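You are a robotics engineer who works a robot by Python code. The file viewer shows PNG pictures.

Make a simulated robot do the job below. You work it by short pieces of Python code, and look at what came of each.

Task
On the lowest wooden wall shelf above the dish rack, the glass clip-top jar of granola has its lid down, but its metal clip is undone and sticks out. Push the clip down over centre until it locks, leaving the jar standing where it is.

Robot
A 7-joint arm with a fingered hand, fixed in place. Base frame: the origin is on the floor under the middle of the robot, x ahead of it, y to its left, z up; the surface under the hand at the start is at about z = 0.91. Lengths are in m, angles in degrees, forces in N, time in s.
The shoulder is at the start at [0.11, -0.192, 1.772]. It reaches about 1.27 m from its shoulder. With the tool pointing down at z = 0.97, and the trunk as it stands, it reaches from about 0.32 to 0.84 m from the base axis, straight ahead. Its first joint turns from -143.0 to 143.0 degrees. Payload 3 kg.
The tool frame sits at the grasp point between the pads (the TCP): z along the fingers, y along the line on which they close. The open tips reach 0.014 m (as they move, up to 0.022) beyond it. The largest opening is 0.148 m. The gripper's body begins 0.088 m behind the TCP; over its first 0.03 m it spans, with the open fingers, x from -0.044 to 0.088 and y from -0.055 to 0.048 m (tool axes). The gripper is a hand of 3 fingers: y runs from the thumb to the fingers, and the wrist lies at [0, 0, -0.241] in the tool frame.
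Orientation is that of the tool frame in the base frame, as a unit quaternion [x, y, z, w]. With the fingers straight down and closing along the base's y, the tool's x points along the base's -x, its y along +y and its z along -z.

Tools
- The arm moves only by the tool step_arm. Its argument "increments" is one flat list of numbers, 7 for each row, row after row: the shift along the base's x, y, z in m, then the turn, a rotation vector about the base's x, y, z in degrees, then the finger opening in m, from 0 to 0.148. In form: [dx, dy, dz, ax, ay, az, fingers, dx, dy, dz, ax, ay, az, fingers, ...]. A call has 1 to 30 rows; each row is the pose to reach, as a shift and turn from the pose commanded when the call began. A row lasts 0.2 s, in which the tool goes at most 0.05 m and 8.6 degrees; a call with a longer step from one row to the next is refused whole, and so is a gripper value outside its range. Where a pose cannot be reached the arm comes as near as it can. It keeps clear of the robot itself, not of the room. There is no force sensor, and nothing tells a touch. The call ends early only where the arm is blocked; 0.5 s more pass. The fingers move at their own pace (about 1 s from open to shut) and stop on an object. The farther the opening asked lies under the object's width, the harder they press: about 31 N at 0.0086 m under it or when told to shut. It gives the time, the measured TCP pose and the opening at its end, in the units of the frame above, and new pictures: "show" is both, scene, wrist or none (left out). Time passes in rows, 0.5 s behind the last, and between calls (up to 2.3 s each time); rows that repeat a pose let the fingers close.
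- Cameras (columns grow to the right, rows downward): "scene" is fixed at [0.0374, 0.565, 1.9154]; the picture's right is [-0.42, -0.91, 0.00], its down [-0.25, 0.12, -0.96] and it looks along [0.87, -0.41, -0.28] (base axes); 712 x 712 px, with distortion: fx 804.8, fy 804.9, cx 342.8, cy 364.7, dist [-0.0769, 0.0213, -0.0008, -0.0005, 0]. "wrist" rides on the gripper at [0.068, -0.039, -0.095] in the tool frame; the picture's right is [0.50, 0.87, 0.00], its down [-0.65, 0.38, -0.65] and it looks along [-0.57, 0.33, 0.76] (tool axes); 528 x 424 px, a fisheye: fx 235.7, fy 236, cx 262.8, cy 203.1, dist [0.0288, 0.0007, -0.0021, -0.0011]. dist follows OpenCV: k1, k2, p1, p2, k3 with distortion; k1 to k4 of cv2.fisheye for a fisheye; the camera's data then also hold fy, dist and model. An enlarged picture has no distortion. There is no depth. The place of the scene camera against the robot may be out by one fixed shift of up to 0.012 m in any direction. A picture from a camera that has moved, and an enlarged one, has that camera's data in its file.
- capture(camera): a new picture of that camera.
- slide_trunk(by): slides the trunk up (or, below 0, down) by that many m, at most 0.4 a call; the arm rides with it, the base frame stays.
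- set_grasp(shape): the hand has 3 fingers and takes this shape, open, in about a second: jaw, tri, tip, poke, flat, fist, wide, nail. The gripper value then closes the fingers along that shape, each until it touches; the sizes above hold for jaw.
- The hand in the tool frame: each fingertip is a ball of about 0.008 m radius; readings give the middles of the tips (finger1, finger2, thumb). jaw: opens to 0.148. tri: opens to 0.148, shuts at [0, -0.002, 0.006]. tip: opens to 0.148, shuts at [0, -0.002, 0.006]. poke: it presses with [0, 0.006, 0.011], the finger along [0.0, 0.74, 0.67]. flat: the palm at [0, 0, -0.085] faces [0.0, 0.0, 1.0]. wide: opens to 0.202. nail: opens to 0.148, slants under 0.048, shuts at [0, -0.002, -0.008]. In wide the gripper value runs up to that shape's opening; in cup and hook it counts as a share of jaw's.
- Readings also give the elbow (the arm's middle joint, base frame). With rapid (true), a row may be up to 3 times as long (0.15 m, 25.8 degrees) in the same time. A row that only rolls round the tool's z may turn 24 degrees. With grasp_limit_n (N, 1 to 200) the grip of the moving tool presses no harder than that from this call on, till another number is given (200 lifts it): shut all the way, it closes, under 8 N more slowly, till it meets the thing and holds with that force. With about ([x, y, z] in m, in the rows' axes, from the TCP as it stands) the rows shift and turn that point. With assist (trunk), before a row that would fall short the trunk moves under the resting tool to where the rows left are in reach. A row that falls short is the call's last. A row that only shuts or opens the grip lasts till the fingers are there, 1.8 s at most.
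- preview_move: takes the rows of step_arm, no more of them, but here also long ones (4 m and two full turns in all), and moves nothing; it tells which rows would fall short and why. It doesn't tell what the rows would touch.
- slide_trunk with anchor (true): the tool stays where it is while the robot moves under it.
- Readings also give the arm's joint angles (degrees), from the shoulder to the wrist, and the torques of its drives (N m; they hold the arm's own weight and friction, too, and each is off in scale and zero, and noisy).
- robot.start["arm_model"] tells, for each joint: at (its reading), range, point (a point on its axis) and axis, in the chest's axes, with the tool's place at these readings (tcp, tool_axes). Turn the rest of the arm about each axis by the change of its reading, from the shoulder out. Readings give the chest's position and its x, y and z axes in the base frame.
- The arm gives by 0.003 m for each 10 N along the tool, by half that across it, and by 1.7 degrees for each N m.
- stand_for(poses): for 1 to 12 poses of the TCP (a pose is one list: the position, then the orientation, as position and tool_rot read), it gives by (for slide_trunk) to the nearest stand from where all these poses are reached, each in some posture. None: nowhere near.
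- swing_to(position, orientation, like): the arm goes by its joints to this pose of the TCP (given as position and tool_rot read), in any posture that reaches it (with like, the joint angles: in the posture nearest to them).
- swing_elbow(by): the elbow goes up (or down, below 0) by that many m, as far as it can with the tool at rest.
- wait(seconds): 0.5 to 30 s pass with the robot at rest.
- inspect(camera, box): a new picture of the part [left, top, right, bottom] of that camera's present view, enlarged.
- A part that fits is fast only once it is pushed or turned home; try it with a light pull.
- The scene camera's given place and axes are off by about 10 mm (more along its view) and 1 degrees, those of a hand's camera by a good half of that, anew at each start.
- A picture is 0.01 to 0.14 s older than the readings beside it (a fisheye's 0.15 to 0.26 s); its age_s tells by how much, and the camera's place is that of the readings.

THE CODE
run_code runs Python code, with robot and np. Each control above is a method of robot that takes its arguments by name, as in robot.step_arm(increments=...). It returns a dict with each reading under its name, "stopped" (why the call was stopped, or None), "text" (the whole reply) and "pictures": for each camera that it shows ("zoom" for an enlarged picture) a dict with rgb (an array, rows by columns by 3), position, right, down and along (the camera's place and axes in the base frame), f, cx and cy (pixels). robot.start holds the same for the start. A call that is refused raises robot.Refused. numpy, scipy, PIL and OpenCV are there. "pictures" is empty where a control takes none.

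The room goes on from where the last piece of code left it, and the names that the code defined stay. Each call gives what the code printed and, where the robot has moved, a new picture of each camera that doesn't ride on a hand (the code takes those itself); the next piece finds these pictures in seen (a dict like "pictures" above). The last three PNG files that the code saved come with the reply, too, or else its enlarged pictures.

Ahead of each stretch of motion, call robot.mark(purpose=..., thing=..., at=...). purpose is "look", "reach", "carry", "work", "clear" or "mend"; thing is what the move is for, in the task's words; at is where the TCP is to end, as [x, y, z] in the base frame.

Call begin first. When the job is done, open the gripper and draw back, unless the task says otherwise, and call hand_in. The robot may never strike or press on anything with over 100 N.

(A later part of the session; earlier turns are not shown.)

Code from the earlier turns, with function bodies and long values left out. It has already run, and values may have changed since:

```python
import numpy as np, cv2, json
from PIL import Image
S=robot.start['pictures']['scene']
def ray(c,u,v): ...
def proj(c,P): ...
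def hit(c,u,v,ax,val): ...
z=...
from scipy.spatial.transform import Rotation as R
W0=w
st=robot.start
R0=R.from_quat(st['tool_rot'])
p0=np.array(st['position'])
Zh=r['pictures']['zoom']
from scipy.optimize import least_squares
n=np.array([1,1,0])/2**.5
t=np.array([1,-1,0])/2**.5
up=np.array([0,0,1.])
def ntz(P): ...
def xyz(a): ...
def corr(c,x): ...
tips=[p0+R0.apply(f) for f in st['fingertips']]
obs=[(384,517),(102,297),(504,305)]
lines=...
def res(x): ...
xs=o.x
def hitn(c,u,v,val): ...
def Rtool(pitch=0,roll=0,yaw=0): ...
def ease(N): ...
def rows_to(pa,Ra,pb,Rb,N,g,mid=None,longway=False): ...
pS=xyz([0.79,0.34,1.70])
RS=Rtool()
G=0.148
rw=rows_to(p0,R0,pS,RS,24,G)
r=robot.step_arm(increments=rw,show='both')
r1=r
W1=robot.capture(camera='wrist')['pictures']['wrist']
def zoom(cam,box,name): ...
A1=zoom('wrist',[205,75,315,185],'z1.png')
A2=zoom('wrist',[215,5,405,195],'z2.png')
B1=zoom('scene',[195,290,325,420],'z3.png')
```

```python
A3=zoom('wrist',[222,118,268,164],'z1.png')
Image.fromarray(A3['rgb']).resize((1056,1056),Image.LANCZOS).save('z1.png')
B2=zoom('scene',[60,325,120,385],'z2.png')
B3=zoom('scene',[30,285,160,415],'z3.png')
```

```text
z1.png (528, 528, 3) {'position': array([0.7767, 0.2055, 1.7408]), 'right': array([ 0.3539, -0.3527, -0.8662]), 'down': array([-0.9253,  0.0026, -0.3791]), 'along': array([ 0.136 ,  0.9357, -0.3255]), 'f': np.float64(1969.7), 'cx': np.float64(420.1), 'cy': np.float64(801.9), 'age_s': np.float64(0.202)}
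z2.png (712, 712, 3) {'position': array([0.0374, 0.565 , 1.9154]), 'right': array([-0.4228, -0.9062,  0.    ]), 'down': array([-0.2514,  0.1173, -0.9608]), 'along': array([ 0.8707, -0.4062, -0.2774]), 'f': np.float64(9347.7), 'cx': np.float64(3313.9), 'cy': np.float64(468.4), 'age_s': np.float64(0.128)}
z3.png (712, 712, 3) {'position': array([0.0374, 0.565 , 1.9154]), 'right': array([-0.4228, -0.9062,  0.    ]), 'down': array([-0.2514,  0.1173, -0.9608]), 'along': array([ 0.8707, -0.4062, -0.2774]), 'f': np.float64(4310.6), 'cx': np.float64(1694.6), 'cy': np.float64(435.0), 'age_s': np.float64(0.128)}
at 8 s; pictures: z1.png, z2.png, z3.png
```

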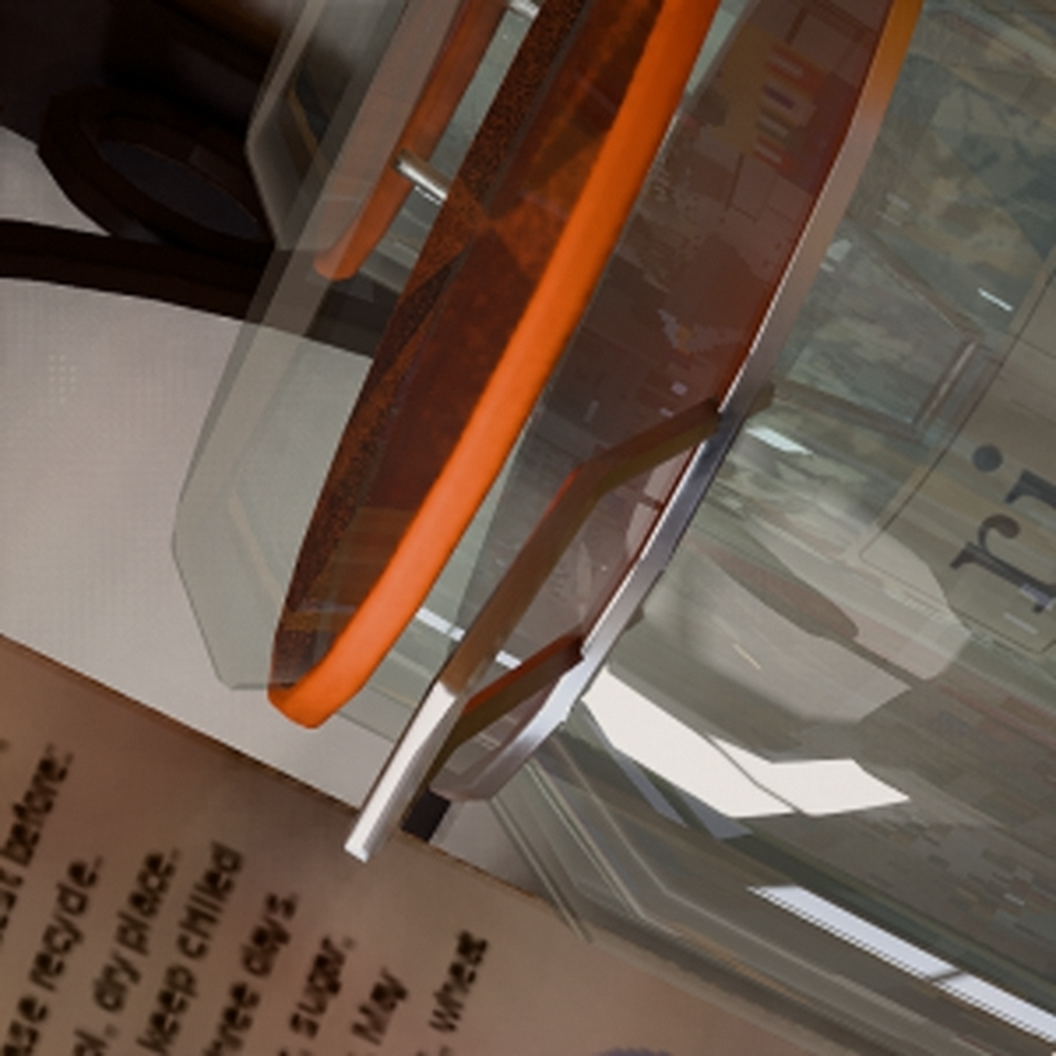

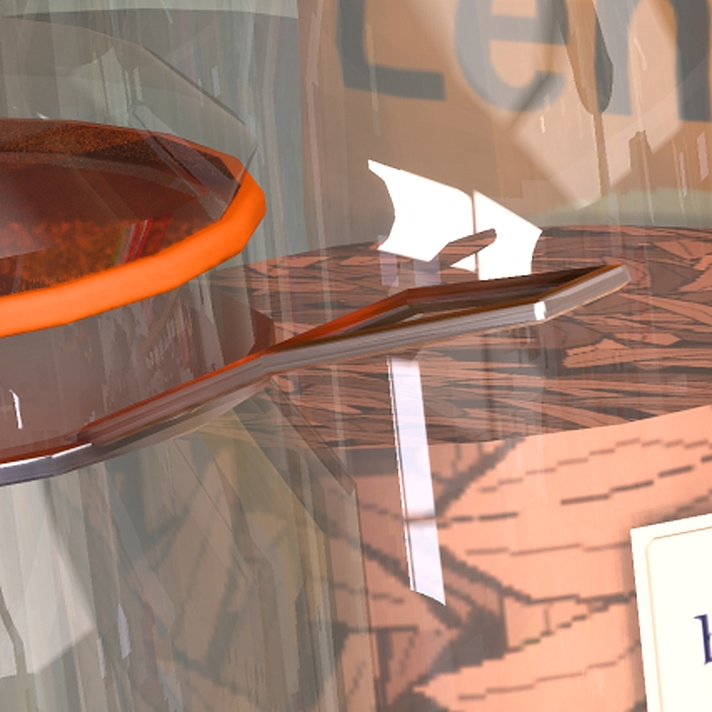

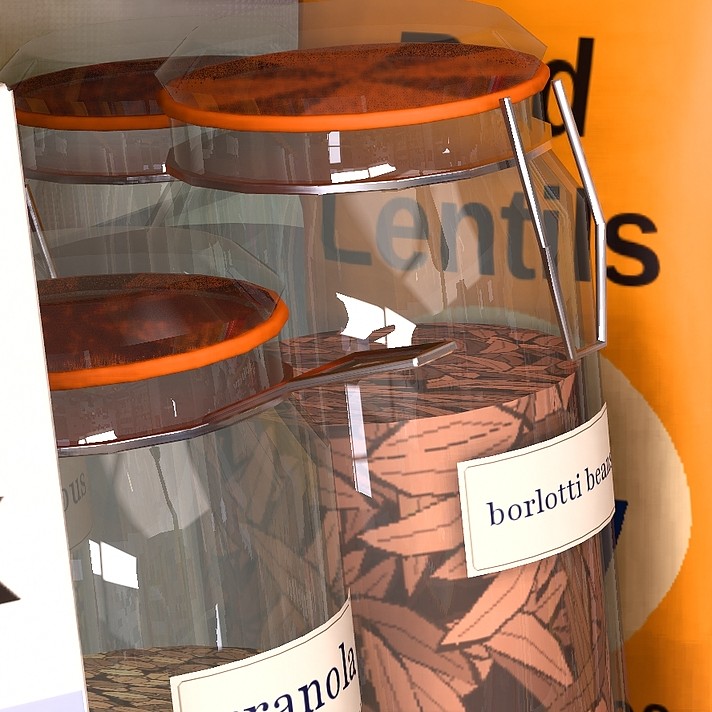

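```python
def pose(r): return np.array(r['position']),R.from_quat(r['tool_rot'])
def corrw(c,x,r):
    p,Q=pose(r); return corr(c,np.concatenate([Q.apply(x[:3]),Q.apply(x[3:])]))
def tipsof(r): p,Q=pose(r); return [p+Q.apply(f) for f in r['fingertips']]
pts={
'tipL':[('w',A3,r1,(178,426.5)),('s',B2,None,(540,311))],
'tipR':[('w',A3,r1,(226,345)),('s',B2,None,(625,274))],
'kneeR':[('w',A3,r1,(292.5,240)),('s',B2,None,(410,300))],
'kneeL':[('w',A3,r1,(227.5,364)),('s',B2,None,(270,362))],
'bTL':[('w',A2,r1,(108,249)),('s',B3,None,(506,100))],
'bTR':[('w',A2,r1,(130,204)),('s',B3,None,(556,83))],
'bBL':[('w',A2,r1,(213,305)),('s',B3,None,(572,357))],
'bBR':[('w',A2,r1,(224,291)),('s',B3,None,(603,343))],
'blabT':[('w',A2,r1,(207,356)),('s',B3,None,(457,462))],
'blabB':[('w',A2,r1,(238,380)),('s',B3,None,(467,577))],
'glabT':[('w',A1,r1,(316,477)),('s',B3,None,(170,676))],
'boxTop':[('w',W1,r1,(497/3,508/3)),('s',B3,None,(10,88))],
}
known=[('s',Zh,None,o_,P,0.003) for o_,P in zip(obs,tips)]
known+=[('s',B1,None,o_,P,0.002) for o_,P in zip([(355,365),(285,405),(135,315)],tipsof(r1))]
known+=[('w',W0,st,o_,P,0.002) for o_,P in zip([(395.6,130),(258.7,271.7),(119,130.7)],tips)]
known+=[('w',W1,r1,o_,P,0.002) for o_,P in zip([(880/3,680/3),(767/3,790/3),(755/3,570/3)],tipsof(r1))]
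def cam(k,c,r,x): return corr(c,x[:6]) if k=='s' else corrw(c,x[6:12],r)
def tri(L,x):
    A=np.zeros((3,3));b=np.zeros(3);rs=[]
    for k,c,r,uv in L:
        c=cam(k,c,r,x); d=ray(c,*uv); M=np.eye(3)-np.outer(d,d); A+=M;b+=M@c['position']; rs.append((M,c['position']))
    P=np.linalg.solve(A,b); return P,np.concatenate([M@(P-o_) for M,o_ in rs])
def resid(x):
    out=[tri(L,x)[1]/0.0005 for L in pts.values()]
    for k,c,r,uv,P,s in known:
        c=cam(k,c,r,x); d=ray(c,*uv); v=P-c['position']; out.append((v-d*(v@d))/s)
    s=corr(S,x[:6]); l=[]
    for d,a,b in lines:
        m=np.cross(ray(s,*a),ray(s,*b)); m/=np.linalg.norm(m); l.append(m@d/0.008)
    return np.concatenate(out+[l,x[:3]/0.017,x[3:6]/0.01,x[6:9]/0.009,x[9:12]/0.005])
o=least_squares(resid,np.concatenate([xs,np.zeros(6)])); X=o.x
print(np.degrees(X[:3]).round(2),X[3:6].round(4),np.degrees(X[6:9]).round(2),X[9:].round(4),o.cost)
for k,L in pts.items(): P,e=tri(L,X); print(k,ntz(P).round(4),round(np.linalg.norm(e)*1000,2))
for k,c,r,uv,P,s in known: print(k,uv,proj(cam(k,c,r,X),P).round(0))
for k,L in {'rootR':[('w',A3,r1,(385,196)),('s',B2,None,(200,400))],'rootL':[('w',A3,r1,(320,305)),('s',B2,None,(85,440))]}.items():
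    P,e=tri(L,X); print(k,ntz(P).round(4),round(np.linalg.norm(e)*1000,2))
```

```text
[ 0.72 -0.28 -1.98] [-0.0142  0.0083 -0.0012] [-0.28  0.03 -0.35] [ 0.0043  0.0015 -0.0045] 16.67349033843133
tipL [0.9012 0.2883 1.7023] 0.16
tipR [0.901  0.3012 1.7023] 0.04
kneeR [0.9269 0.3054 1.697 ] 0.12
kneeL [0.9275 0.2853 1.6963] 0.13
bTL [0.9385 0.3817 1.7323] 0.04
bTR [0.9391 0.4018 1.7319] 0.16
bBL [0.9326 0.3887 1.6748] 0.04
bBR [0.9296 0.3967 1.6754] 0.98
blabT [0.9474 0.3647 1.6571] 0.33
blabB [0.9467 0.3631 1.6323] 0.81
glabT [0.9484 0.2668 1.6417] 0.02
boxTop [0.9281 0.2182 1.7679] 0.04
s (384, 517) [388. 518.]
s (102, 297) [108. 301.]
s (504, 305) [504. 308.]
s (355, 365) [357. 358.]
s (285, 405) [286. 402.]
s (135, 315) [135. 321.]
w (395.6, 130) [390. 128.]
w (258.7, 271.7) [256. 270.]
w (119, 130.7) [118. 129.]
w (293.3333333333333, 226.66666666666666) [295. 229.]
w (255.66666666666666, 263.3333333333333) [258. 266.]
w (251.66666666666666, 190.0) [258. 191.]
rootR [0.9517 0.307  1.6849] 0.45
rootL [0.9505 0.2887 1.6857] 1.22
at 8 s; pictures: none, as the robot has not moved
```

```python
def ringfit(L,x0,X):
    def f(q):
        out=[]
        th=np.linspace(0,2*np.pi,1440)
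        P=np.array([xyz([q[0]+q[3]*np.cos(a),q[1]+q[3]*np.sin(a),q[2]]) for a in th])
        for k,c,r,uvs in L:
            c=cam(k,c,r,X)
            for uv in uvs:
                d=ray(c,*uv); v=P-c['position']; e=np.linalg.norm(v-np.outer(v@d,d),axis=1); out.append(e.min())
        return np.array(out)*1000
    o=least_squares(f,x0,diff_step=1e-4); return o.x.round(4),o.fun.round(1)
print('g seal',ringfit([('w',A1,r1,[(256,133),(142,378),(226,248),(190,320),(250,185)]),('s',B3,None,[(283,312),(60,382),(170,368),(250,343)])],[0.98,0.295,1.70,0.035],X))
print('g neck',ringfit([('w',A1,r1,[(298,158),(247,305),(280,240),(215,365),(183,398)]),('s',B3,None,[(65,450),(130,444),(200,428)])],[0.98,0.295,1.686,0.035],X))
print('b seal',ringfit([('w',A2,r1,[(162,133),(91,291),(128,210),(108,255)]),('s',B3,None,[(163,100),(545,72),(300,124),(420,115),(500,98)])],[0.98,0.39,1.73,0.04],X))
print('b neck',ringfit([('w',A2,r1,[(184,153),(152,230),(120,294),(170,195)]),('s',B3,None,[(170,170),(300,189),(400,185),(500,165)])],[0.98,0.39,1.72,0.04],X))
print('g base',ringfit([('w',A2,r1,[(294,455),(290,480),(280,500)]),('s',z,None,[(215,643),(290,632),(340,612),(357,590)])],[0.98,0.295,1.56,0.04],X)) if 0 else None
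B4=zoom('scene',[0,380,180,560],'z1.png')
A4=zoom('wrist',[215,75,375,235],'z2.png')
Sc=corr(S,X[:6])
for nn in [0.9,0.91,0.92,0.93]: print(nn,[ntz(hitn(Sc,u,v,nn)).round(3) for u,v in [(0,555),(160,442),(332,326),(0,272),(245,215),(58,514)]])
Wc=corrw(W1,X[6:],r1)
for nn in [0.9,0.91,0.92,0.93]: print(nn,[ntz(hitn(Wc,u/3,v/3,nn)).round(3) for u,v in [(1440,115),(1200,400),(1080,540),(625,0),(420,450),(365,880),(490,585),(497,508)]])
```

```text
g seal (array([0.9852, 0.296 , 1.7   , 0.0398]), array([0. , 0.2, 0.4, 0.6, 0.2, 0.1, 0.5, 0.1, 0.3]))
g neck (array([0.9857, 0.2949, 1.6871, 0.0395]), array([0. , 0.5, 0.1, 0.3, 0.1, 0.2, 0.3, 0.1]))
b seal (array([0.9831, 0.3927, 1.731 , 0.0396]), array([0. , 0.7, 0.3, 0.1, 0.1, 0.1, 0. , 0.1, 0.4]))
b neck (array([0.9835, 0.3925, 1.7169, 0.0397]), array([0. , 0.5, 0.6, 0.2, 0. , 0.3, 0.2, 0.2]))
z1.png (712, 712, 3) {'position': array([0.0374, 0.565 , 1.9154]), 'right': array([-0.4228, -0.9062,  0.    ]), 'down': array([-0.2514,  0.1173, -0.9608]), 'along': array([ 0.8707, -0.4062, -0.2774]), 'f': np.float64(3085.6), 'cx': np.float64(1337.8), 'cy': np.float64(-55.0), 'age_s': np.float64(0.128)}
z2.png (528, 528, 3) {'position': array([0.7767, 0.2055, 1.7408]), 'right': array([ 0.3539, -0.3527, -0.8662]), 'down': array([-0.9253,  0.0026, -0.3791]), 'along': array([ 0.136 ,  0.9357, -0.3255]), 'f': np.float64(664.1), 'cx': np.float64(150.0), 'cy': np.float64(430.5), 'age_s': np.float64(0.202)}
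0.9 [array([0.9  , 0.102, 1.567]), array([0.9  , 0.375, 1.569]), array([0.9  , 1.001, 1.564]), array([0.9  , 0.149, 1.807]), array([0.9  , 0.639, 1.806]), array([0.9  , 0.184, 1.568])]
0.91 [array([0.91 , 0.112, 1.56 ]), array([0.91 , 0.391, 1.562]), array([0.91 , 1.03 , 1.557]), array([0.91 , 0.16 , 1.805]), array([0.91 , 0.66 , 1.803]), array([0.91 , 0.196, 1.561])]
0.92 [array([0.92 , 0.123, 1.553]), array([0.92 , 0.407, 1.555]), array([0.92 , 1.059, 1.549]), array([0.92 , 0.172, 1.803]), array([0.92 , 0.682, 1.801]), array([0.92 , 0.208, 1.554])]
0.93 [array([0.93 , 0.133, 1.546]), array([0.93 , 0.423, 1.548]), array([0.93 , 1.088, 1.542]), array([0.93 , 0.183, 1.801]), array([0.93 , 0.703, 1.799]), array([0.93 , 0.22 , 1.546])]
0.9 [array([0.9  , 0.554, 1.568]), array([0.9  , 0.408, 1.571]), array([0.9  , 0.338, 1.568]), array([0.9  , 0.413, 1.791]), array([0.9  , 0.251, 1.799]), array([ 0.9  , -0.145,  1.789]), array([0.9  , 0.203, 1.757]), array([0.9  , 0.241, 1.765])]
0.91 [array([0.91 , 0.561, 1.559]), array([0.91 , 0.408, 1.563]), array([0.91 , 0.335, 1.56 ]), array([0.91 , 0.413, 1.793]), array([0.91 , 0.243, 1.802]), array([ 0.91 , -0.172,  1.791]), array([0.91 , 0.193, 1.758]), array([0.91 , 0.233, 1.766])]
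0.92 [array([0.92 , 0.568, 1.551]), array([0.92 , 0.408, 1.555]), array([0.92 , 0.331, 1.552]), array([0.92 , 0.413, 1.796]), array([0.92 , 0.236, 1.805]), array([ 0.92 , -0.198,  1.793]), array([0.92 , 0.183, 1.759]), array([0.92 , 0.225, 1.767])]
0.93 [array([0.93 , 0.575, 1.543]), array([0.93 , 0.408, 1.547]), array([0.93 , 0.328, 1.544]), array([0.93 , 0.414, 1.798]), array([0.93 , 0.228, 1.807]), array([ 0.93 , -0.224,  1.796]), array([0.93 , 0.174, 1.76 ]), array([0.93 , 0.217, 1.768])]
at 8 s; pictures: z1.png, z2.png
```

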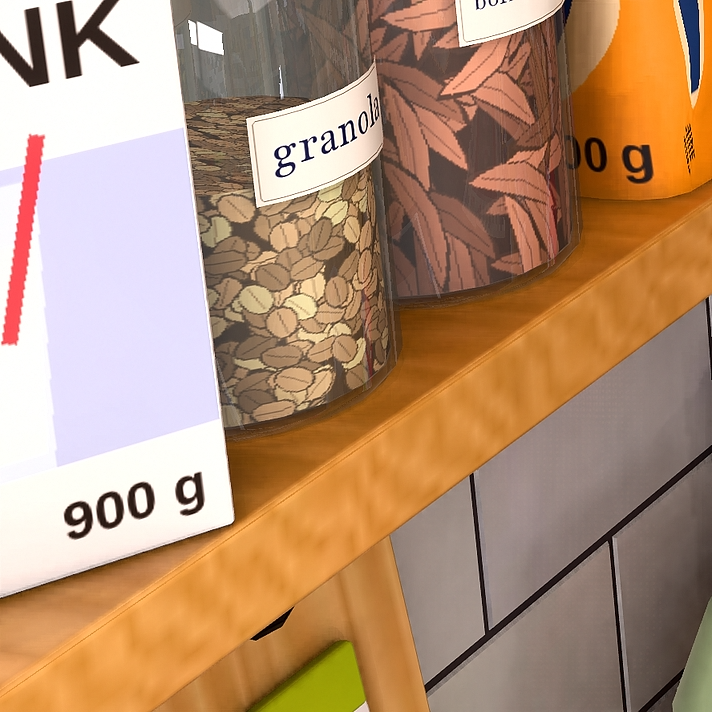

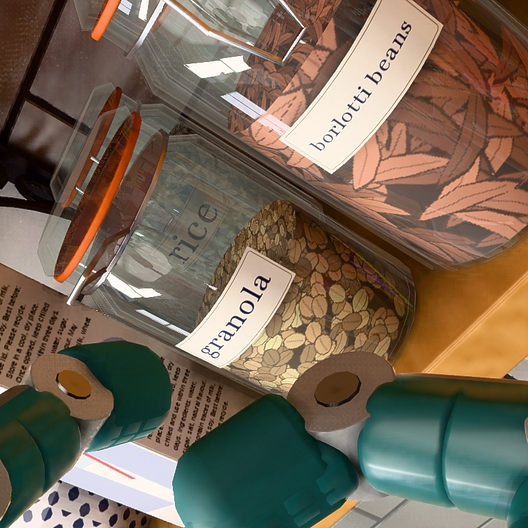

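```python
def ball(r): return ntz(tipsof(r)[2])
def path_rows(r,P):
    b=ball(r); out=[]
    for q in P: out+=list(xyz(np.array(q)-b))+[0,0,0,G]
    return [float(x) for x in out]
b0=ball(r1); tgt=np.array([0.907,0.295,1.721]); mid=np.array([0.86,0.297,1.735])
P=[(1-s)**2*b0+2*s*(1-s)*mid+s*s*tgt for s in ease(10)]
rw=path_rows(r1,P)
robot.mark(purpose='reach',thing='metal clip of the granola jar',at=[float(x) for x in np.array(r1['position'])+xyz(tgt-b0)])
r2=robot.step_arm(increments=rw); print(r2['text']); print(ball(r2))
W2=robot.capture(camera='wrist')['pictures']['wrist']
Image.fromarray(W2['rgb']).resize((1056,848),Image.LANCZOS).save('w.png')
A5=zoom('wrist',[215,130,335,250],'z1.png')
B5=zoom('scene',[55,295,155,395],'z2.png')
```

```text
time_s: 9.3
position: [0.8203, 0.3867, 1.7253]
tool_rot: [-0.653, 0.27, -0.271, 0.654]
width: 0.0
shape: poke
fingertips: [[0.0159, 0.0092, -0.0325], [-0.0161, 0.0091, -0.0321], [-0.0007, 0.0003, 0.0057]]
joint angles: [-60.8, 19.6, 27.7, 21.9, 37.9, -19.4, -172.3]
joint torques: [-0.16, 23.08, 3.26, 2.21, -0.28, 1.07, -0.04]
elbow: [0.515, 0.046, 1.5245]
out of reach, approached as far as the arm can: row 6 (row 6: joint 7 at its end (1 is at the shoulder); short by 0.013 m and 0.0 degrees)
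joints allow a turn about the tool's z of: [340.0, 0.0]
trunk travel left (down, up): [-0.879, 0.011]
chest position: [0.0023, 0.0009, 1.6761]
chest axes: [[1.0, 0.0, -0.0017], [0.0, 1.0, 0.0001], [0.0017, -0.0001, 1.0]]
[0.85917808 0.30589892 1.72500999]
z1.png (528, 528, 3) {'position': array([0.8001, 0.2729, 1.7648]), 'right': array([ 0.3528, -0.3537, -0.8663]), 'down': array([-0.9259,  0.0016, -0.3778]), 'along': array([ 0.1351,  0.9353, -0.3269]), 'f': np.float64(982.9), 'cx': np.float64(208.0), 'cy': np.float64(323.6), 'age_s': np.float64(0.206)}
z2.png (712, 712, 3) {'position': array([0.0374, 0.565 , 1.9154]), 'right': array([-0.4228, -0.9062,  0.    ]), 'down': array([-0.2514,  0.1173, -0.9608]), 'along': array([ 0.8707, -0.4062, -0.2774]), 'f': np.float64(5616.5), 'cx': np.float64(2027.7), 'cy': np.float64(494.1), 'age_s': np.float64(0.099)}
at 9 s; pictures: scene, w.png, z1.png, z2.png
```

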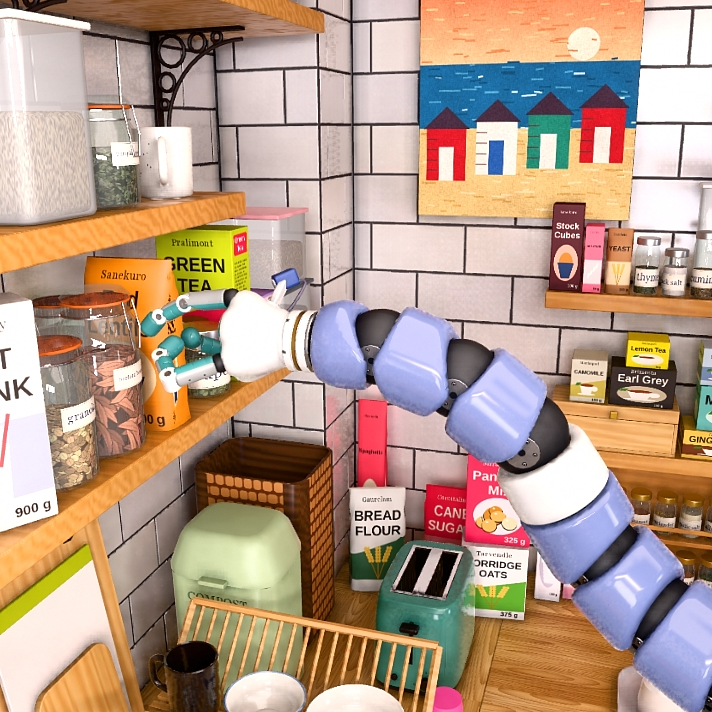

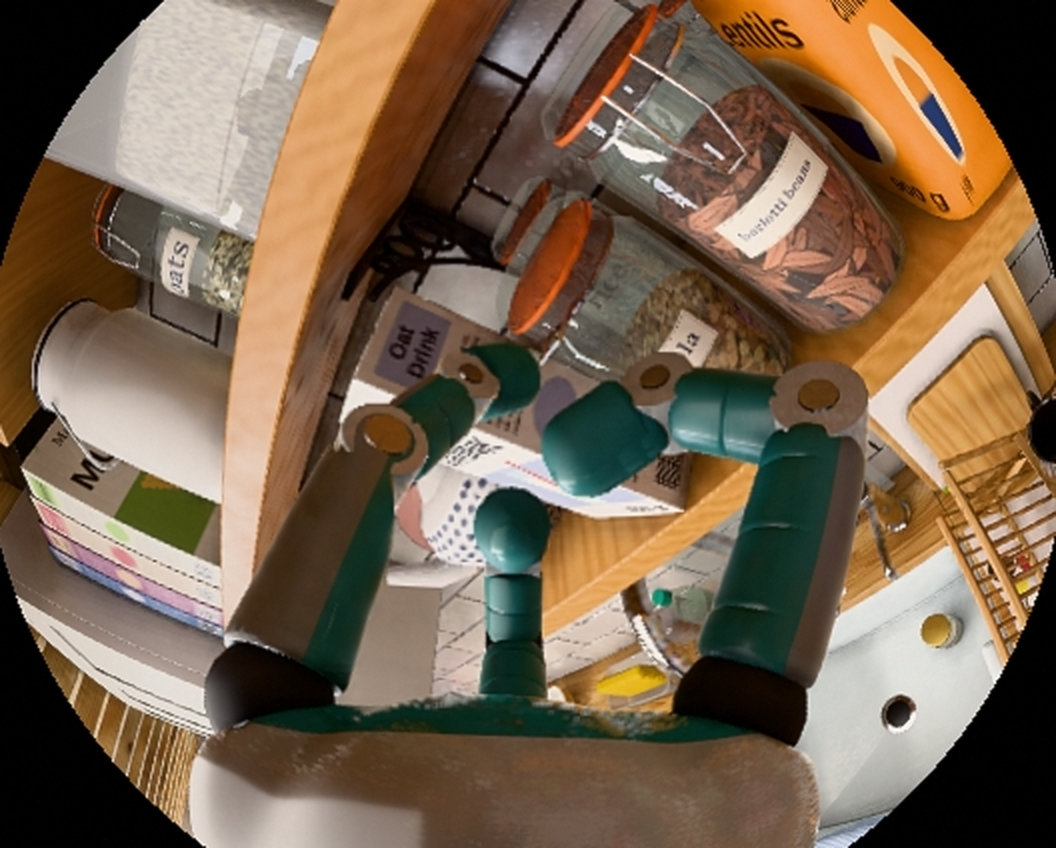

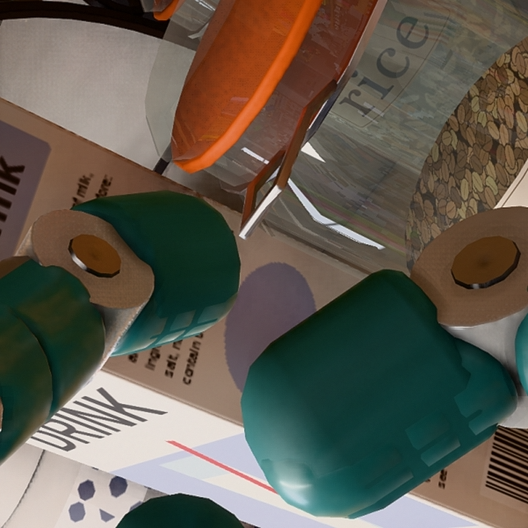

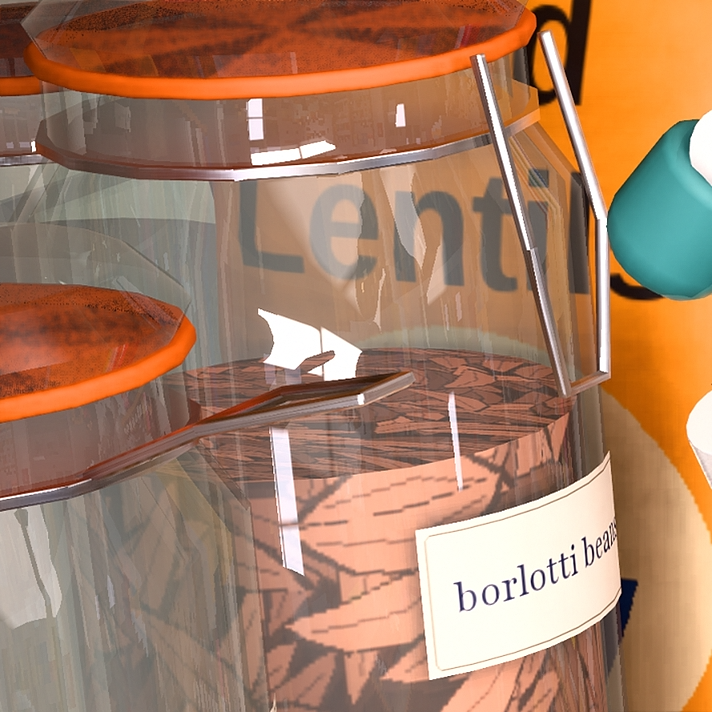

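```python
A6=zoom('wrist',[235,150,295,210],'z1.png')
B6=zoom('scene',[125,285,245,405],'z2.png')
pts['tipL'].append(('w',A5,r2,(243,236))); pts['tipR'].append(('w',A5,r2,(278,188)))
pts['bTL'].append(('w',W2,r2,(603/2,97/2))); pts['bTR'].append(('w',W2,r2,(631/2,55/2)))
o=least_squares(resid,X); X=o.x
print(np.degrees(X[:3]).round(2),X[3:6].round(4),np.degrees(X[6:9]).round(2),X[9:].round(4),o.cost)
for k,L in pts.items(): P,e=tri(L,X); print(k,ntz(P).round(4),round(np.linalg.norm(e)*1000,2))
print([proj(corr(B6,X[:6]),P).round(0) for P in tipsof(r2)],proj(corrw(A5,X[6:],r2),tipsof(r2)[2]))
for nm,a,b in [('f1 distal',(654/2,375/2),None)]: pass
piv=np.array([0.941,0.295,1.686])
def arc(th,a,b=0.018):
    th=np.radians(th); return piv+np.array([-(a*np.sin(th)+b*np.cos(th)),0,-a*np.cos(th)+b*np.sin(th)])
b0=ball(r2)
for roll in [0,10,15,20,25,30,-20]:
    rows=[]
    for q in [b0+(0.01,0,0),(0.907,0.295,1.721),arc(101,0.037),arc(60,0.034),arc(30,0.035),arc(0,0.037),(0.85,0.295,1.66)]:
        rows+=list(xyz(np.array(q)-b0))+list(n*roll)+[G]
    print(roll,robot.preview_move(increments=[float(x) for x in rows])['text'])
```

```text
z1.png (528, 528, 3) {'position': array([0.8001, 0.2729, 1.7648]), 'right': array([ 0.3528, -0.3537, -0.8663]), 'down': array([-0.9259,  0.0016, -0.3778]), 'along': array([ 0.1351,  0.9353, -0.3269]), 'f': np.float64(1969.7), 'cx': np.float64(244.8), 'cy': np.float64(461.3), 'age_s': np.float64(0.206)}
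z2.png (712, 712, 3) {'position': array([0.0374, 0.565 , 1.9154]), 'right': array([-0.4228, -0.9062,  0.    ]), 'down': array([-0.2514,  0.1173, -0.9608]), 'along': array([ 0.8707, -0.4062, -0.2774]), 'f': np.float64(4730.3), 'cx': np.float64(1287.3), 'cy': np.float64(472.0), 'age_s': np.float64(0.099)}
[ 0.73 -0.28 -1.85] [-0.018   0.0082  0.0003] [-0.    0.19 -0.35] [ 0.0045  0.002  -0.0055] 19.088949817140755
tipL [0.9026 0.2883 1.7027] 0.46
tipR [0.9023 0.3009 1.7028] 0.53
kneeR [0.9285 0.3054 1.6973] 0.08
kneeL [0.929  0.2852 1.6967] 0.16
bTL [0.9404 0.3825 1.7327] 0.45
bTR [0.9411 0.4024 1.7325] 0.3
bBL [0.9345 0.3894 1.6749] 0.12
bBR [0.9316 0.3974 1.6754] 1.08
blabT [0.9494 0.3652 1.6571] 0.29
blabB [0.9487 0.3636 1.6321] 0.75
glabT [0.9501 0.2667 1.6417] 0.03
boxTop [0.9293 0.2175 1.7688] 0.04
[array([391., 301.]), array([297., 345.]), array([145., 259.])] [181.19670745 266.25026283]
0 would fall short: row 1, 2, 3, 4, 5, 6, 7 (row 1: joint 7 at its end (1 is at the shoulder); short by 0.01 m and 0.0 degrees; another posture of the arm reaches the last pose; with assist the robot looks for a place from which the rows are in reach)
fingertips at the last pose, as now bent (base frame): [[0.794, 0.352, 1.65], [0.771, 0.374, 1.65], [0.81, 0.39, 1.659]]
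10 every row is in reach
fingertips at the last pose, as now bent (base frame): [[0.793, 0.353, 1.648], [0.771, 0.375, 1.653], [0.81, 0.39, 1.659]]
15 every row is in reach
fingertips at the last pose, as now bent (base frame): [[0.792, 0.354, 1.646], [0.77, 0.376, 1.655], [0.81, 0.39, 1.659]]
20 every row is in reach
fingertips at the last pose, as now bent (base frame): [[0.791, 0.355, 1.645], [0.77, 0.376, 1.656], [0.81, 0.39, 1.659]]
25 every row is in reach
fingertips at the last pose, as now bent (base frame): [[0.79, 0.356, 1.644], [0.77, 0.376, 1.658], [0.81, 0.39, 1.659]]
30 every row is in reach
fingertips at the last pose, as now bent (base frame): [[0.789, 0.357, 1.643], [0.77, 0.376, 1.659], [0.81, 0.39, 1.659]]
-20 would fall short: row 1, 2, 3, 4, 5, 6, 7 (row 1: joint 7 at its end (1 is at the shoulder); short by 0.01 m and 20.0 degrees; another posture of the arm reaches the last pose; with assist the robot looks for a place from which the rows are in reach)
fingertips at the last pose, as now bent (base frame): [[0.796, 0.35, 1.656], [0.774, 0.372, 1.645], [0.81, 0.39, 1.659]]
at 9 s; pictures: scene, z1.png, z2.png
```

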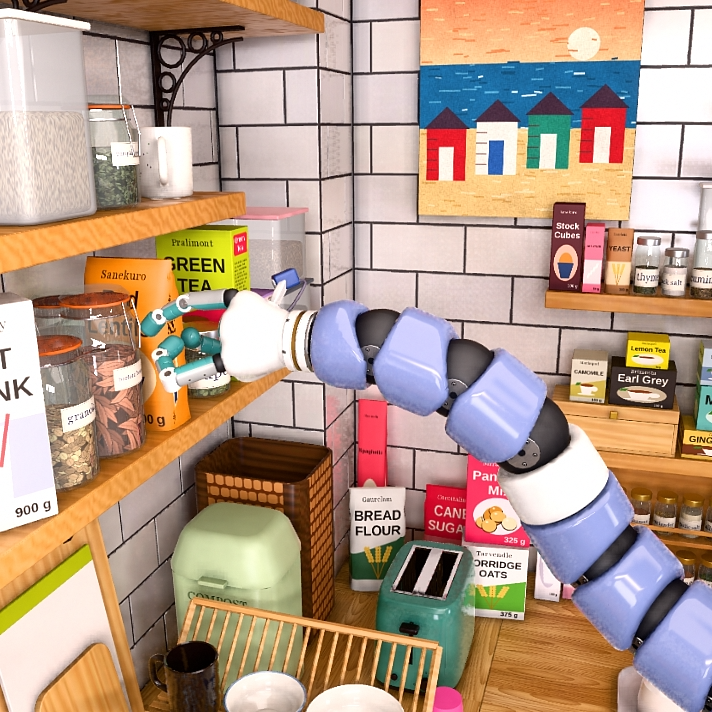

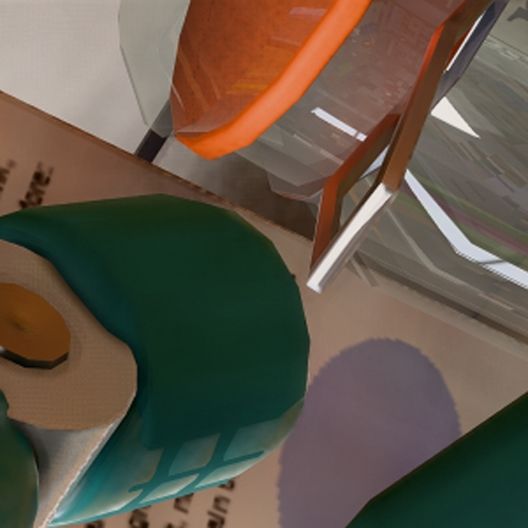

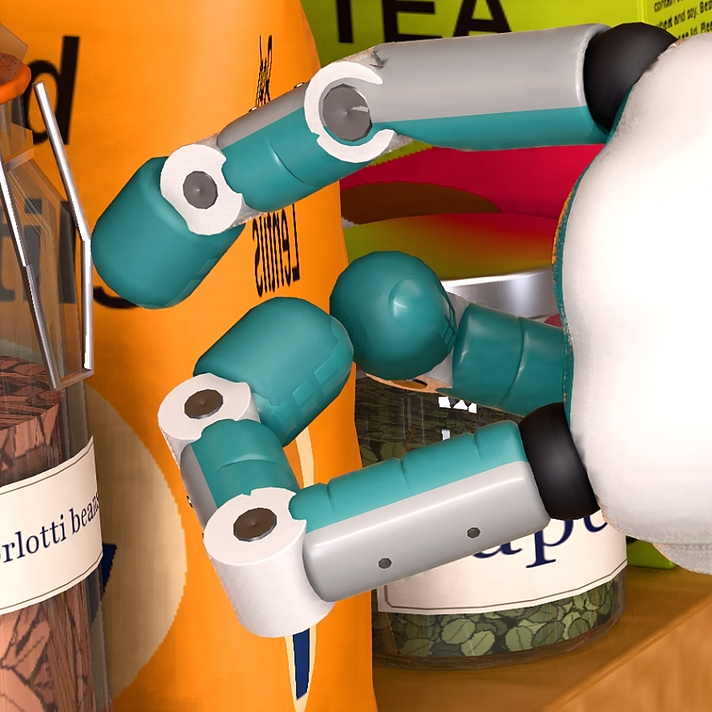

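```python
piv=np.array([0.9425,0.2947,1.6865])
b0=ball(r2); tgt=np.array([0.909,0.2947,1.720]); mid=np.array([0.89,0.295,1.728])
rows=[]
for s in ease(7):
    q=(1-s)**2*b0+2*s*(1-s)*mid+s*s*tgt
    rows+=list(xyz(q-b0))+list(n*18*min(1,s*1.4))+[G]
rows=[float(x) for x in rows]
pv=robot.preview_move(increments=rows)['text']; print(pv)
if pv.startswith('every'):
    robot.mark(purpose='reach',thing='metal clip of the granola jar',at=[float(x) for x in np.array(r2['position'])+xyz(tgt-b0)])
    r3=robot.step_arm(increments=rows); print(r3['text']); print(ball(r3))
    W3=robot.capture(camera='wrist')['pictures']['wrist']
    Image.fromarray(W3['rgb']).resize((1056,848),Image.LANCZOS).save('w.png')
    A7=zoom('wrist',[215,130,335,250],'z1.png')
    B7=zoom('scene',[55,295,155,395],'z2.png')
```

```text
every row is in reach
fingertips at the last pose, as now bent (base frame): [[0.833, 0.396, 1.706], [0.812, 0.418, 1.716], [0.851, 0.432, 1.719]]
time_s: 12.0
position: [0.8466, 0.427, 1.7183]
tool_rot: [-0.601, 0.369, -0.166, 0.689]
width: 0.0
shape: poke
fingertips: [[0.0159, 0.0092, -0.0325], [-0.0161, 0.0091, -0.0321], [-0.0007, 0.0003, 0.0057]]
joint angles: [-64.5, 21.6, 25.2, 18.5, 33.7, -17.5, -162.6]
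joint torques: [0.83, 22.95, 3.06, 2.73, -0.04, 1.04, -0.04]
elbow: [0.5076, 0.0956, 1.5337]
joints allow a turn about the tool's z of: [340.0, -10.0]
trunk travel left (down, up): [-0.879, 0.011]
chest position: [0.0029, -0.0006, 1.6757]
chest axes: [[1.0, 0.0, -0.0017], [0.0, 1.0, -0.0001], [0.0017, 0.0001, 1.0]]
[0.90627272 0.29595301 1.71825906]
z1.png (528, 528, 3) {'position': array([0.8333, 0.3077, 1.7355]), 'right': array([ 0.1481, -0.1471, -0.978 ]), 'down': array([-0.9853,  0.0624, -0.1587]), 'along': array([ 0.0843,  0.9871, -0.1358]), 'f': np.float64(982.9), 'cx': np.float64(208.0), 'cy': np.float64(323.6), 'age_s': np.float64(0.229)}
z2.png (712, 712, 3) {'position': array([0.0374, 0.565 , 1.9154]), 'right': array([-0.4228, -0.9062,  0.    ]), 'down': array([-0.2514,  0.1173, -0.9608]), 'along': array([ 0.8707, -0.4062, -0.2774]), 'f': np.float64(5616.5), 'cx': np.float64(2027.7), 'cy': np.float64(494.1), 'age_s': np.float64(0.089)}
at 12 s; pictures: scene, w.png, z1.png, z2.png
```

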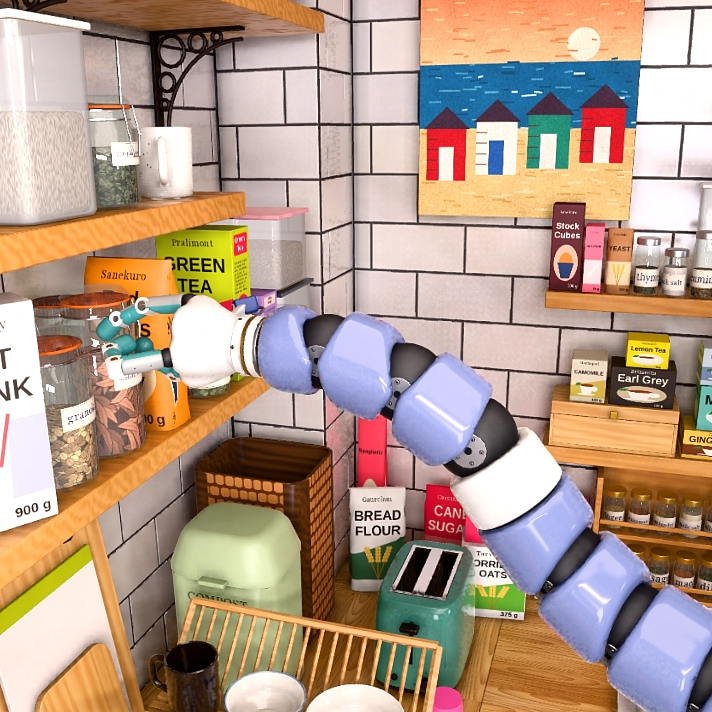

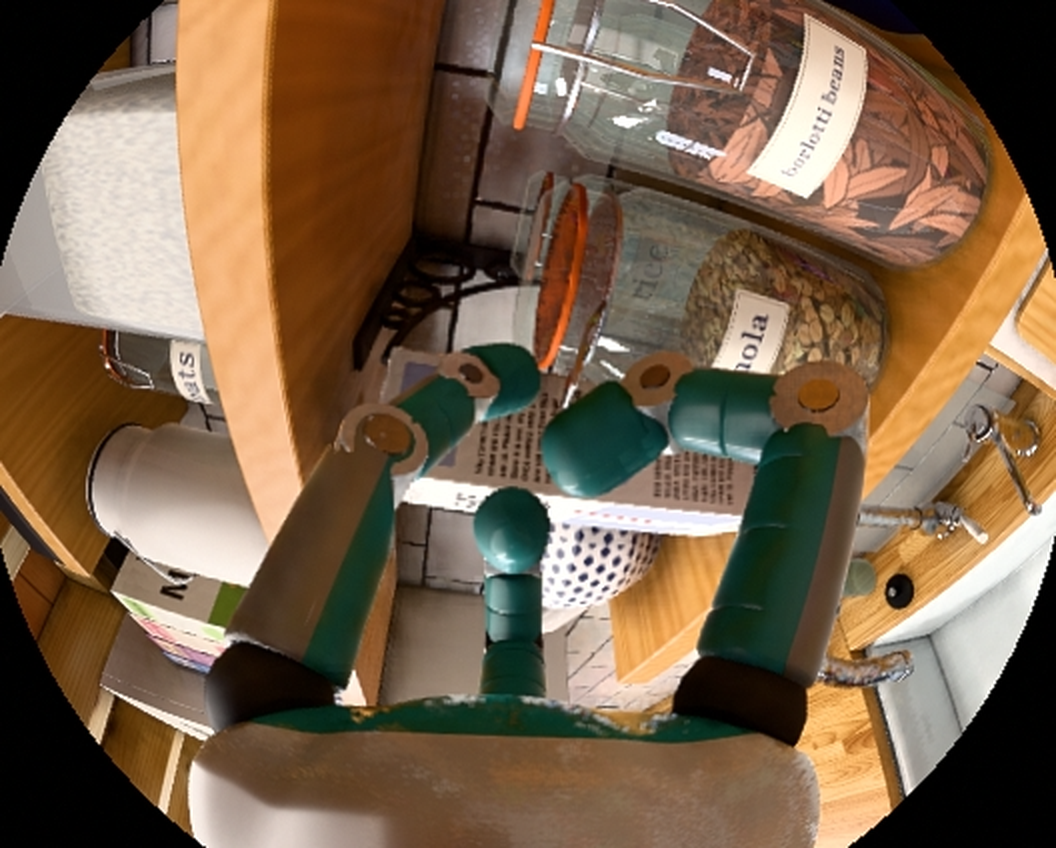

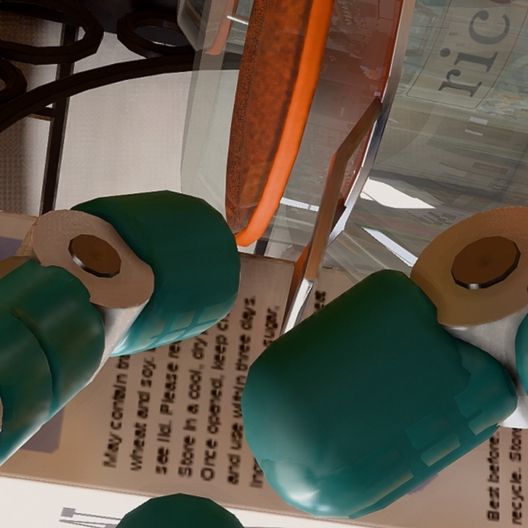

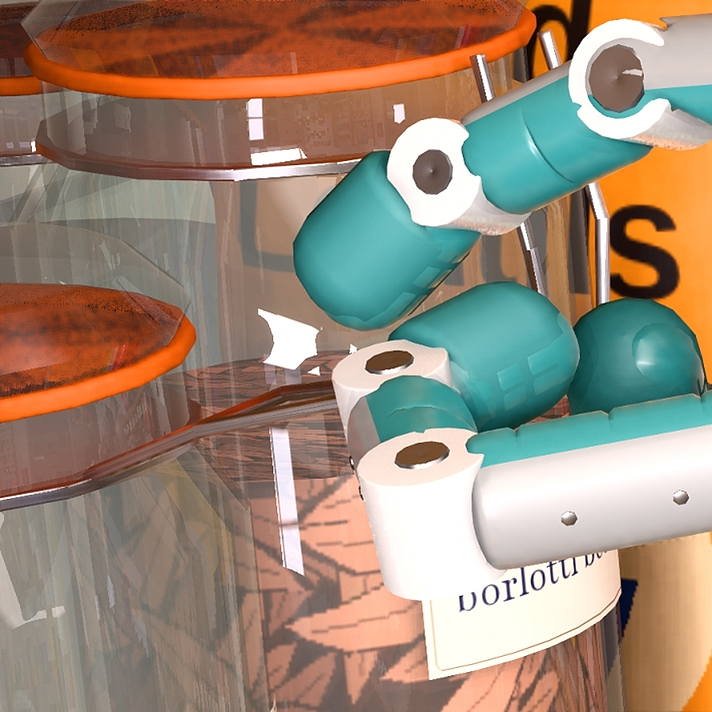

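```python
def overlay(c,kind,r,Pd,name,sc=1):
    cc=cam(kind,c,r,X); im=cv2.resize(c['rgb'].copy(),None,fx=sc,fy=sc)
    for k,P in Pd.items():
        u=(proj(cc,P)*sc).astype(int); cv2.circle(im,tuple(int(a) for a in u),4,(255,255,0),-1); cv2.putText(im,k,(int(u[0])+5,int(u[1])),0,0.45,(255,255,0),1)
    Image.fromarray(im).save(name)
Pd={k:tri(pts[k],X)[0] for k in('tipL','tipR','kneeL','kneeR')}; Pd['ball']=tipsof(r3)[2]; Pd['piv']=xyz(piv)
overlay(A7,'w',r3,Pd,'z1.png',2); overlay(B7,'s',None,Pd,'z2.png')
P,e=tri([('w',A7,r3,(178,258)),('s',B7,None,(362,262))],X); print(ntz(P),np.linalg.norm(e))
```

```text
[0.90670051 0.29783859 1.719968  ] 0.0011915670720145965
at 12 s; pictures: z1.png, z2.png
```

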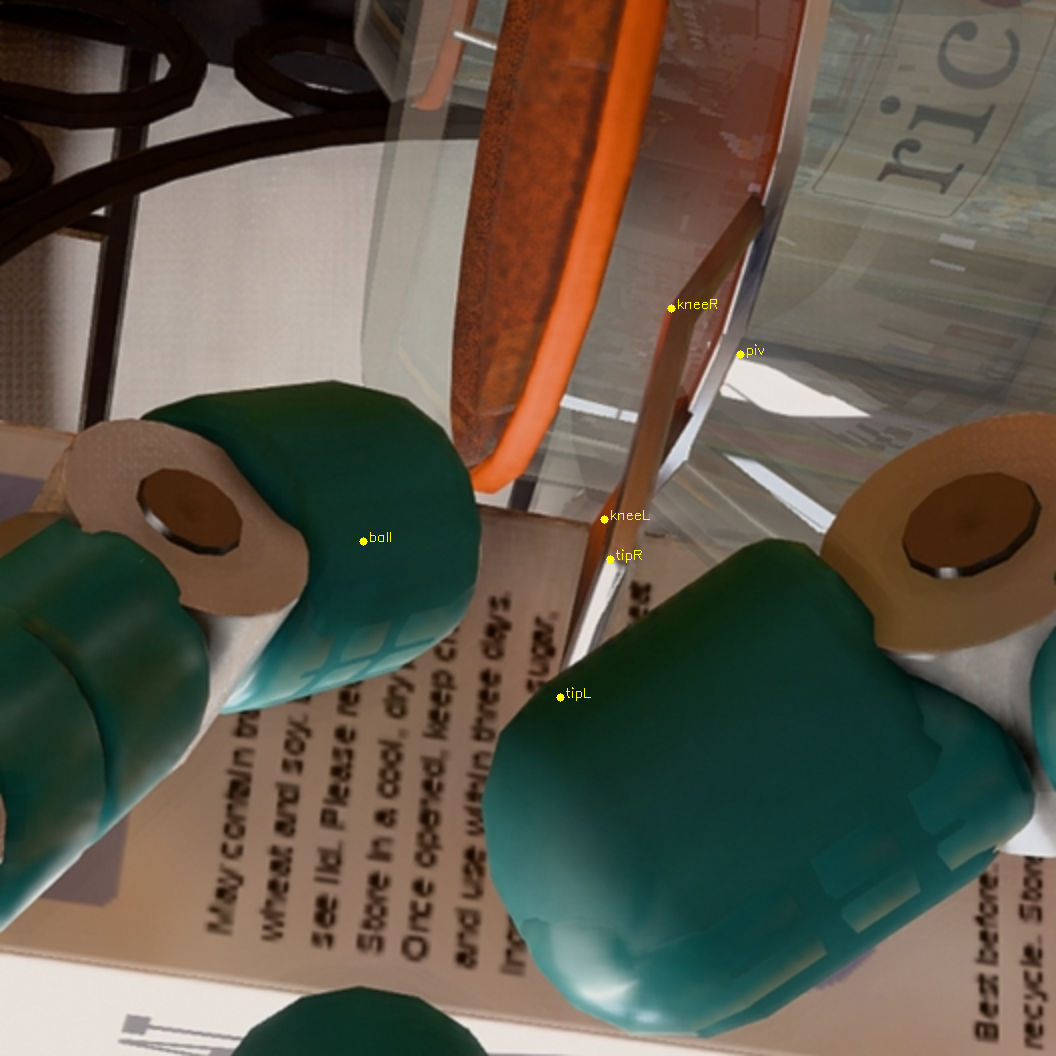

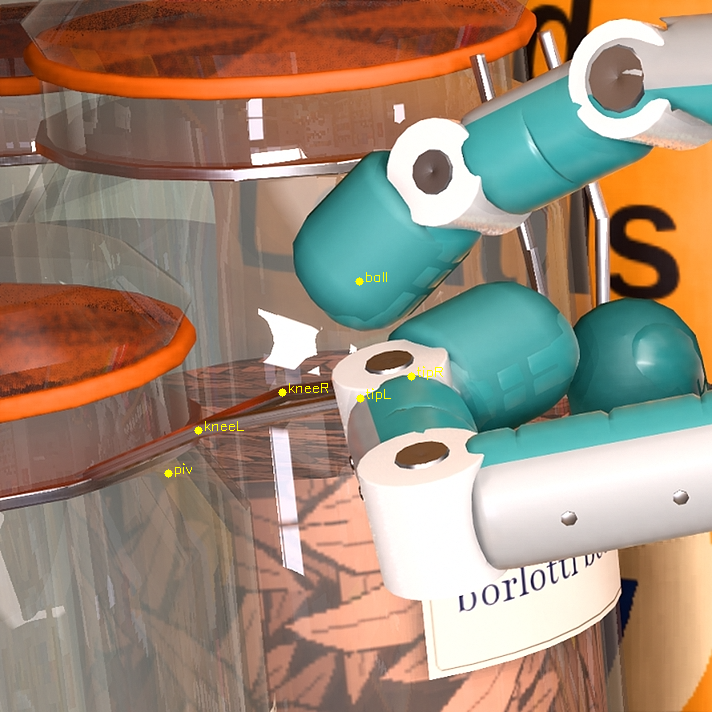

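```python
b0=ball(r3)
P=[(b0+arc(101,0.036))/2]+[arc(th,a) for th,a in zip(np.linspace(101,50,9),np.linspace(0.036,0.033,9))]
print(np.round(P,4))
rows=path_rows(r3,P)
pv=robot.preview_move(increments=rows)['text']; print(pv)
if pv.startswith('every'):
    robot.mark(purpose='work',thing='metal clip of the granola jar',at=[float(x) for x in np.array(r3['position'])+xyz(P[-1]-b0)])
    r4=robot.step_arm(increments=rows); print(r4['text']); print(ball(r4))
    W4=robot.capture(camera='wrist')['pictures']['wrist']
    Image.fromarray(W4['rgb']).resize((1056,848),Image.LANCZOS).save('w.png')
    A8=zoom('wrist',[200,120,320,240],'z1.png')
    B8=zoom('scene',[40,320,140,420],'z2.png')
```

```text
[[0.9084 0.2953 1.7146]
 [0.9106 0.2947 1.711 ]
 [0.9084 0.2947 1.7073]
 [0.9067 0.2947 1.7034]
 [0.9054 0.2947 1.6994]
 [0.9046 0.2947 1.6953]
 [0.9042 0.2947 1.6912]
 [0.9043 0.2947 1.687 ]
 [0.9047 0.2947 1.683 ]
 [0.9057 0.2947 1.6791]]
every row is in reach
fingertips at the last pose, as now bent (base frame): [[0.832, 0.397, 1.666], [0.81, 0.418, 1.676], [0.85, 0.432, 1.68]]
time_s: 14.3
position: [0.8473, 0.4271, 1.6795]
tool_rot: [-0.601, 0.369, -0.166, 0.689]
width: 0.0
shape: poke
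fingertips: [[0.0159, 0.0092, -0.0325], [-0.0161, 0.0091, -0.0321], [-0.0007, 0.0003, 0.0057]]
joint angles: [-63.6, 20.0, 25.0, 19.0, 33.6, -16.5, -160.3]
joint torques: [0.83, 22.42, 3.25, 2.36, -0.15, 0.68, -0.09]
elbow: [0.5073, 0.0874, 1.5024]
joints allow a turn about the tool's z of: [340.0, -10.0]
trunk travel left (down, up): [-0.879, 0.011]
chest position: [0.0028, -0.0008, 1.6757]
chest axes: [[1.0, 0.0, -0.0016], [0.0, 1.0, 0.0], [0.0016, 0.0, 1.0]]
[0.9068384  0.29637727 1.67945906]
z1.png (528, 528, 3) {'position': array([0.8309, 0.3086, 1.6968]), 'right': array([ 0.148 , -0.1466, -0.9781]), 'down': array([-0.9852,  0.0647, -0.1588]), 'along': array([ 0.0866,  0.9871, -0.1347]), 'f': np.float64(976.1), 'cx': np.float64(276.6), 'cy': np.float64(368.2), 'age_s': np.float64(0.219)}
z2.png (712, 712, 3) {'position': array([0.0374, 0.565 , 1.9154]), 'right': array([-0.4228, -0.9062,  0.    ]), 'down': array([-0.2514,  0.1173, -0.9608]), 'along': array([ 0.8707, -0.4062, -0.2774]), 'f': np.float64(5597.6), 'cx': np.float64(2128.7), 'cy': np.float64(317.9), 'age_s': np.float64(0.078)}
at 14 s; pictures: scene, w.png, z1.png, z2.png
```

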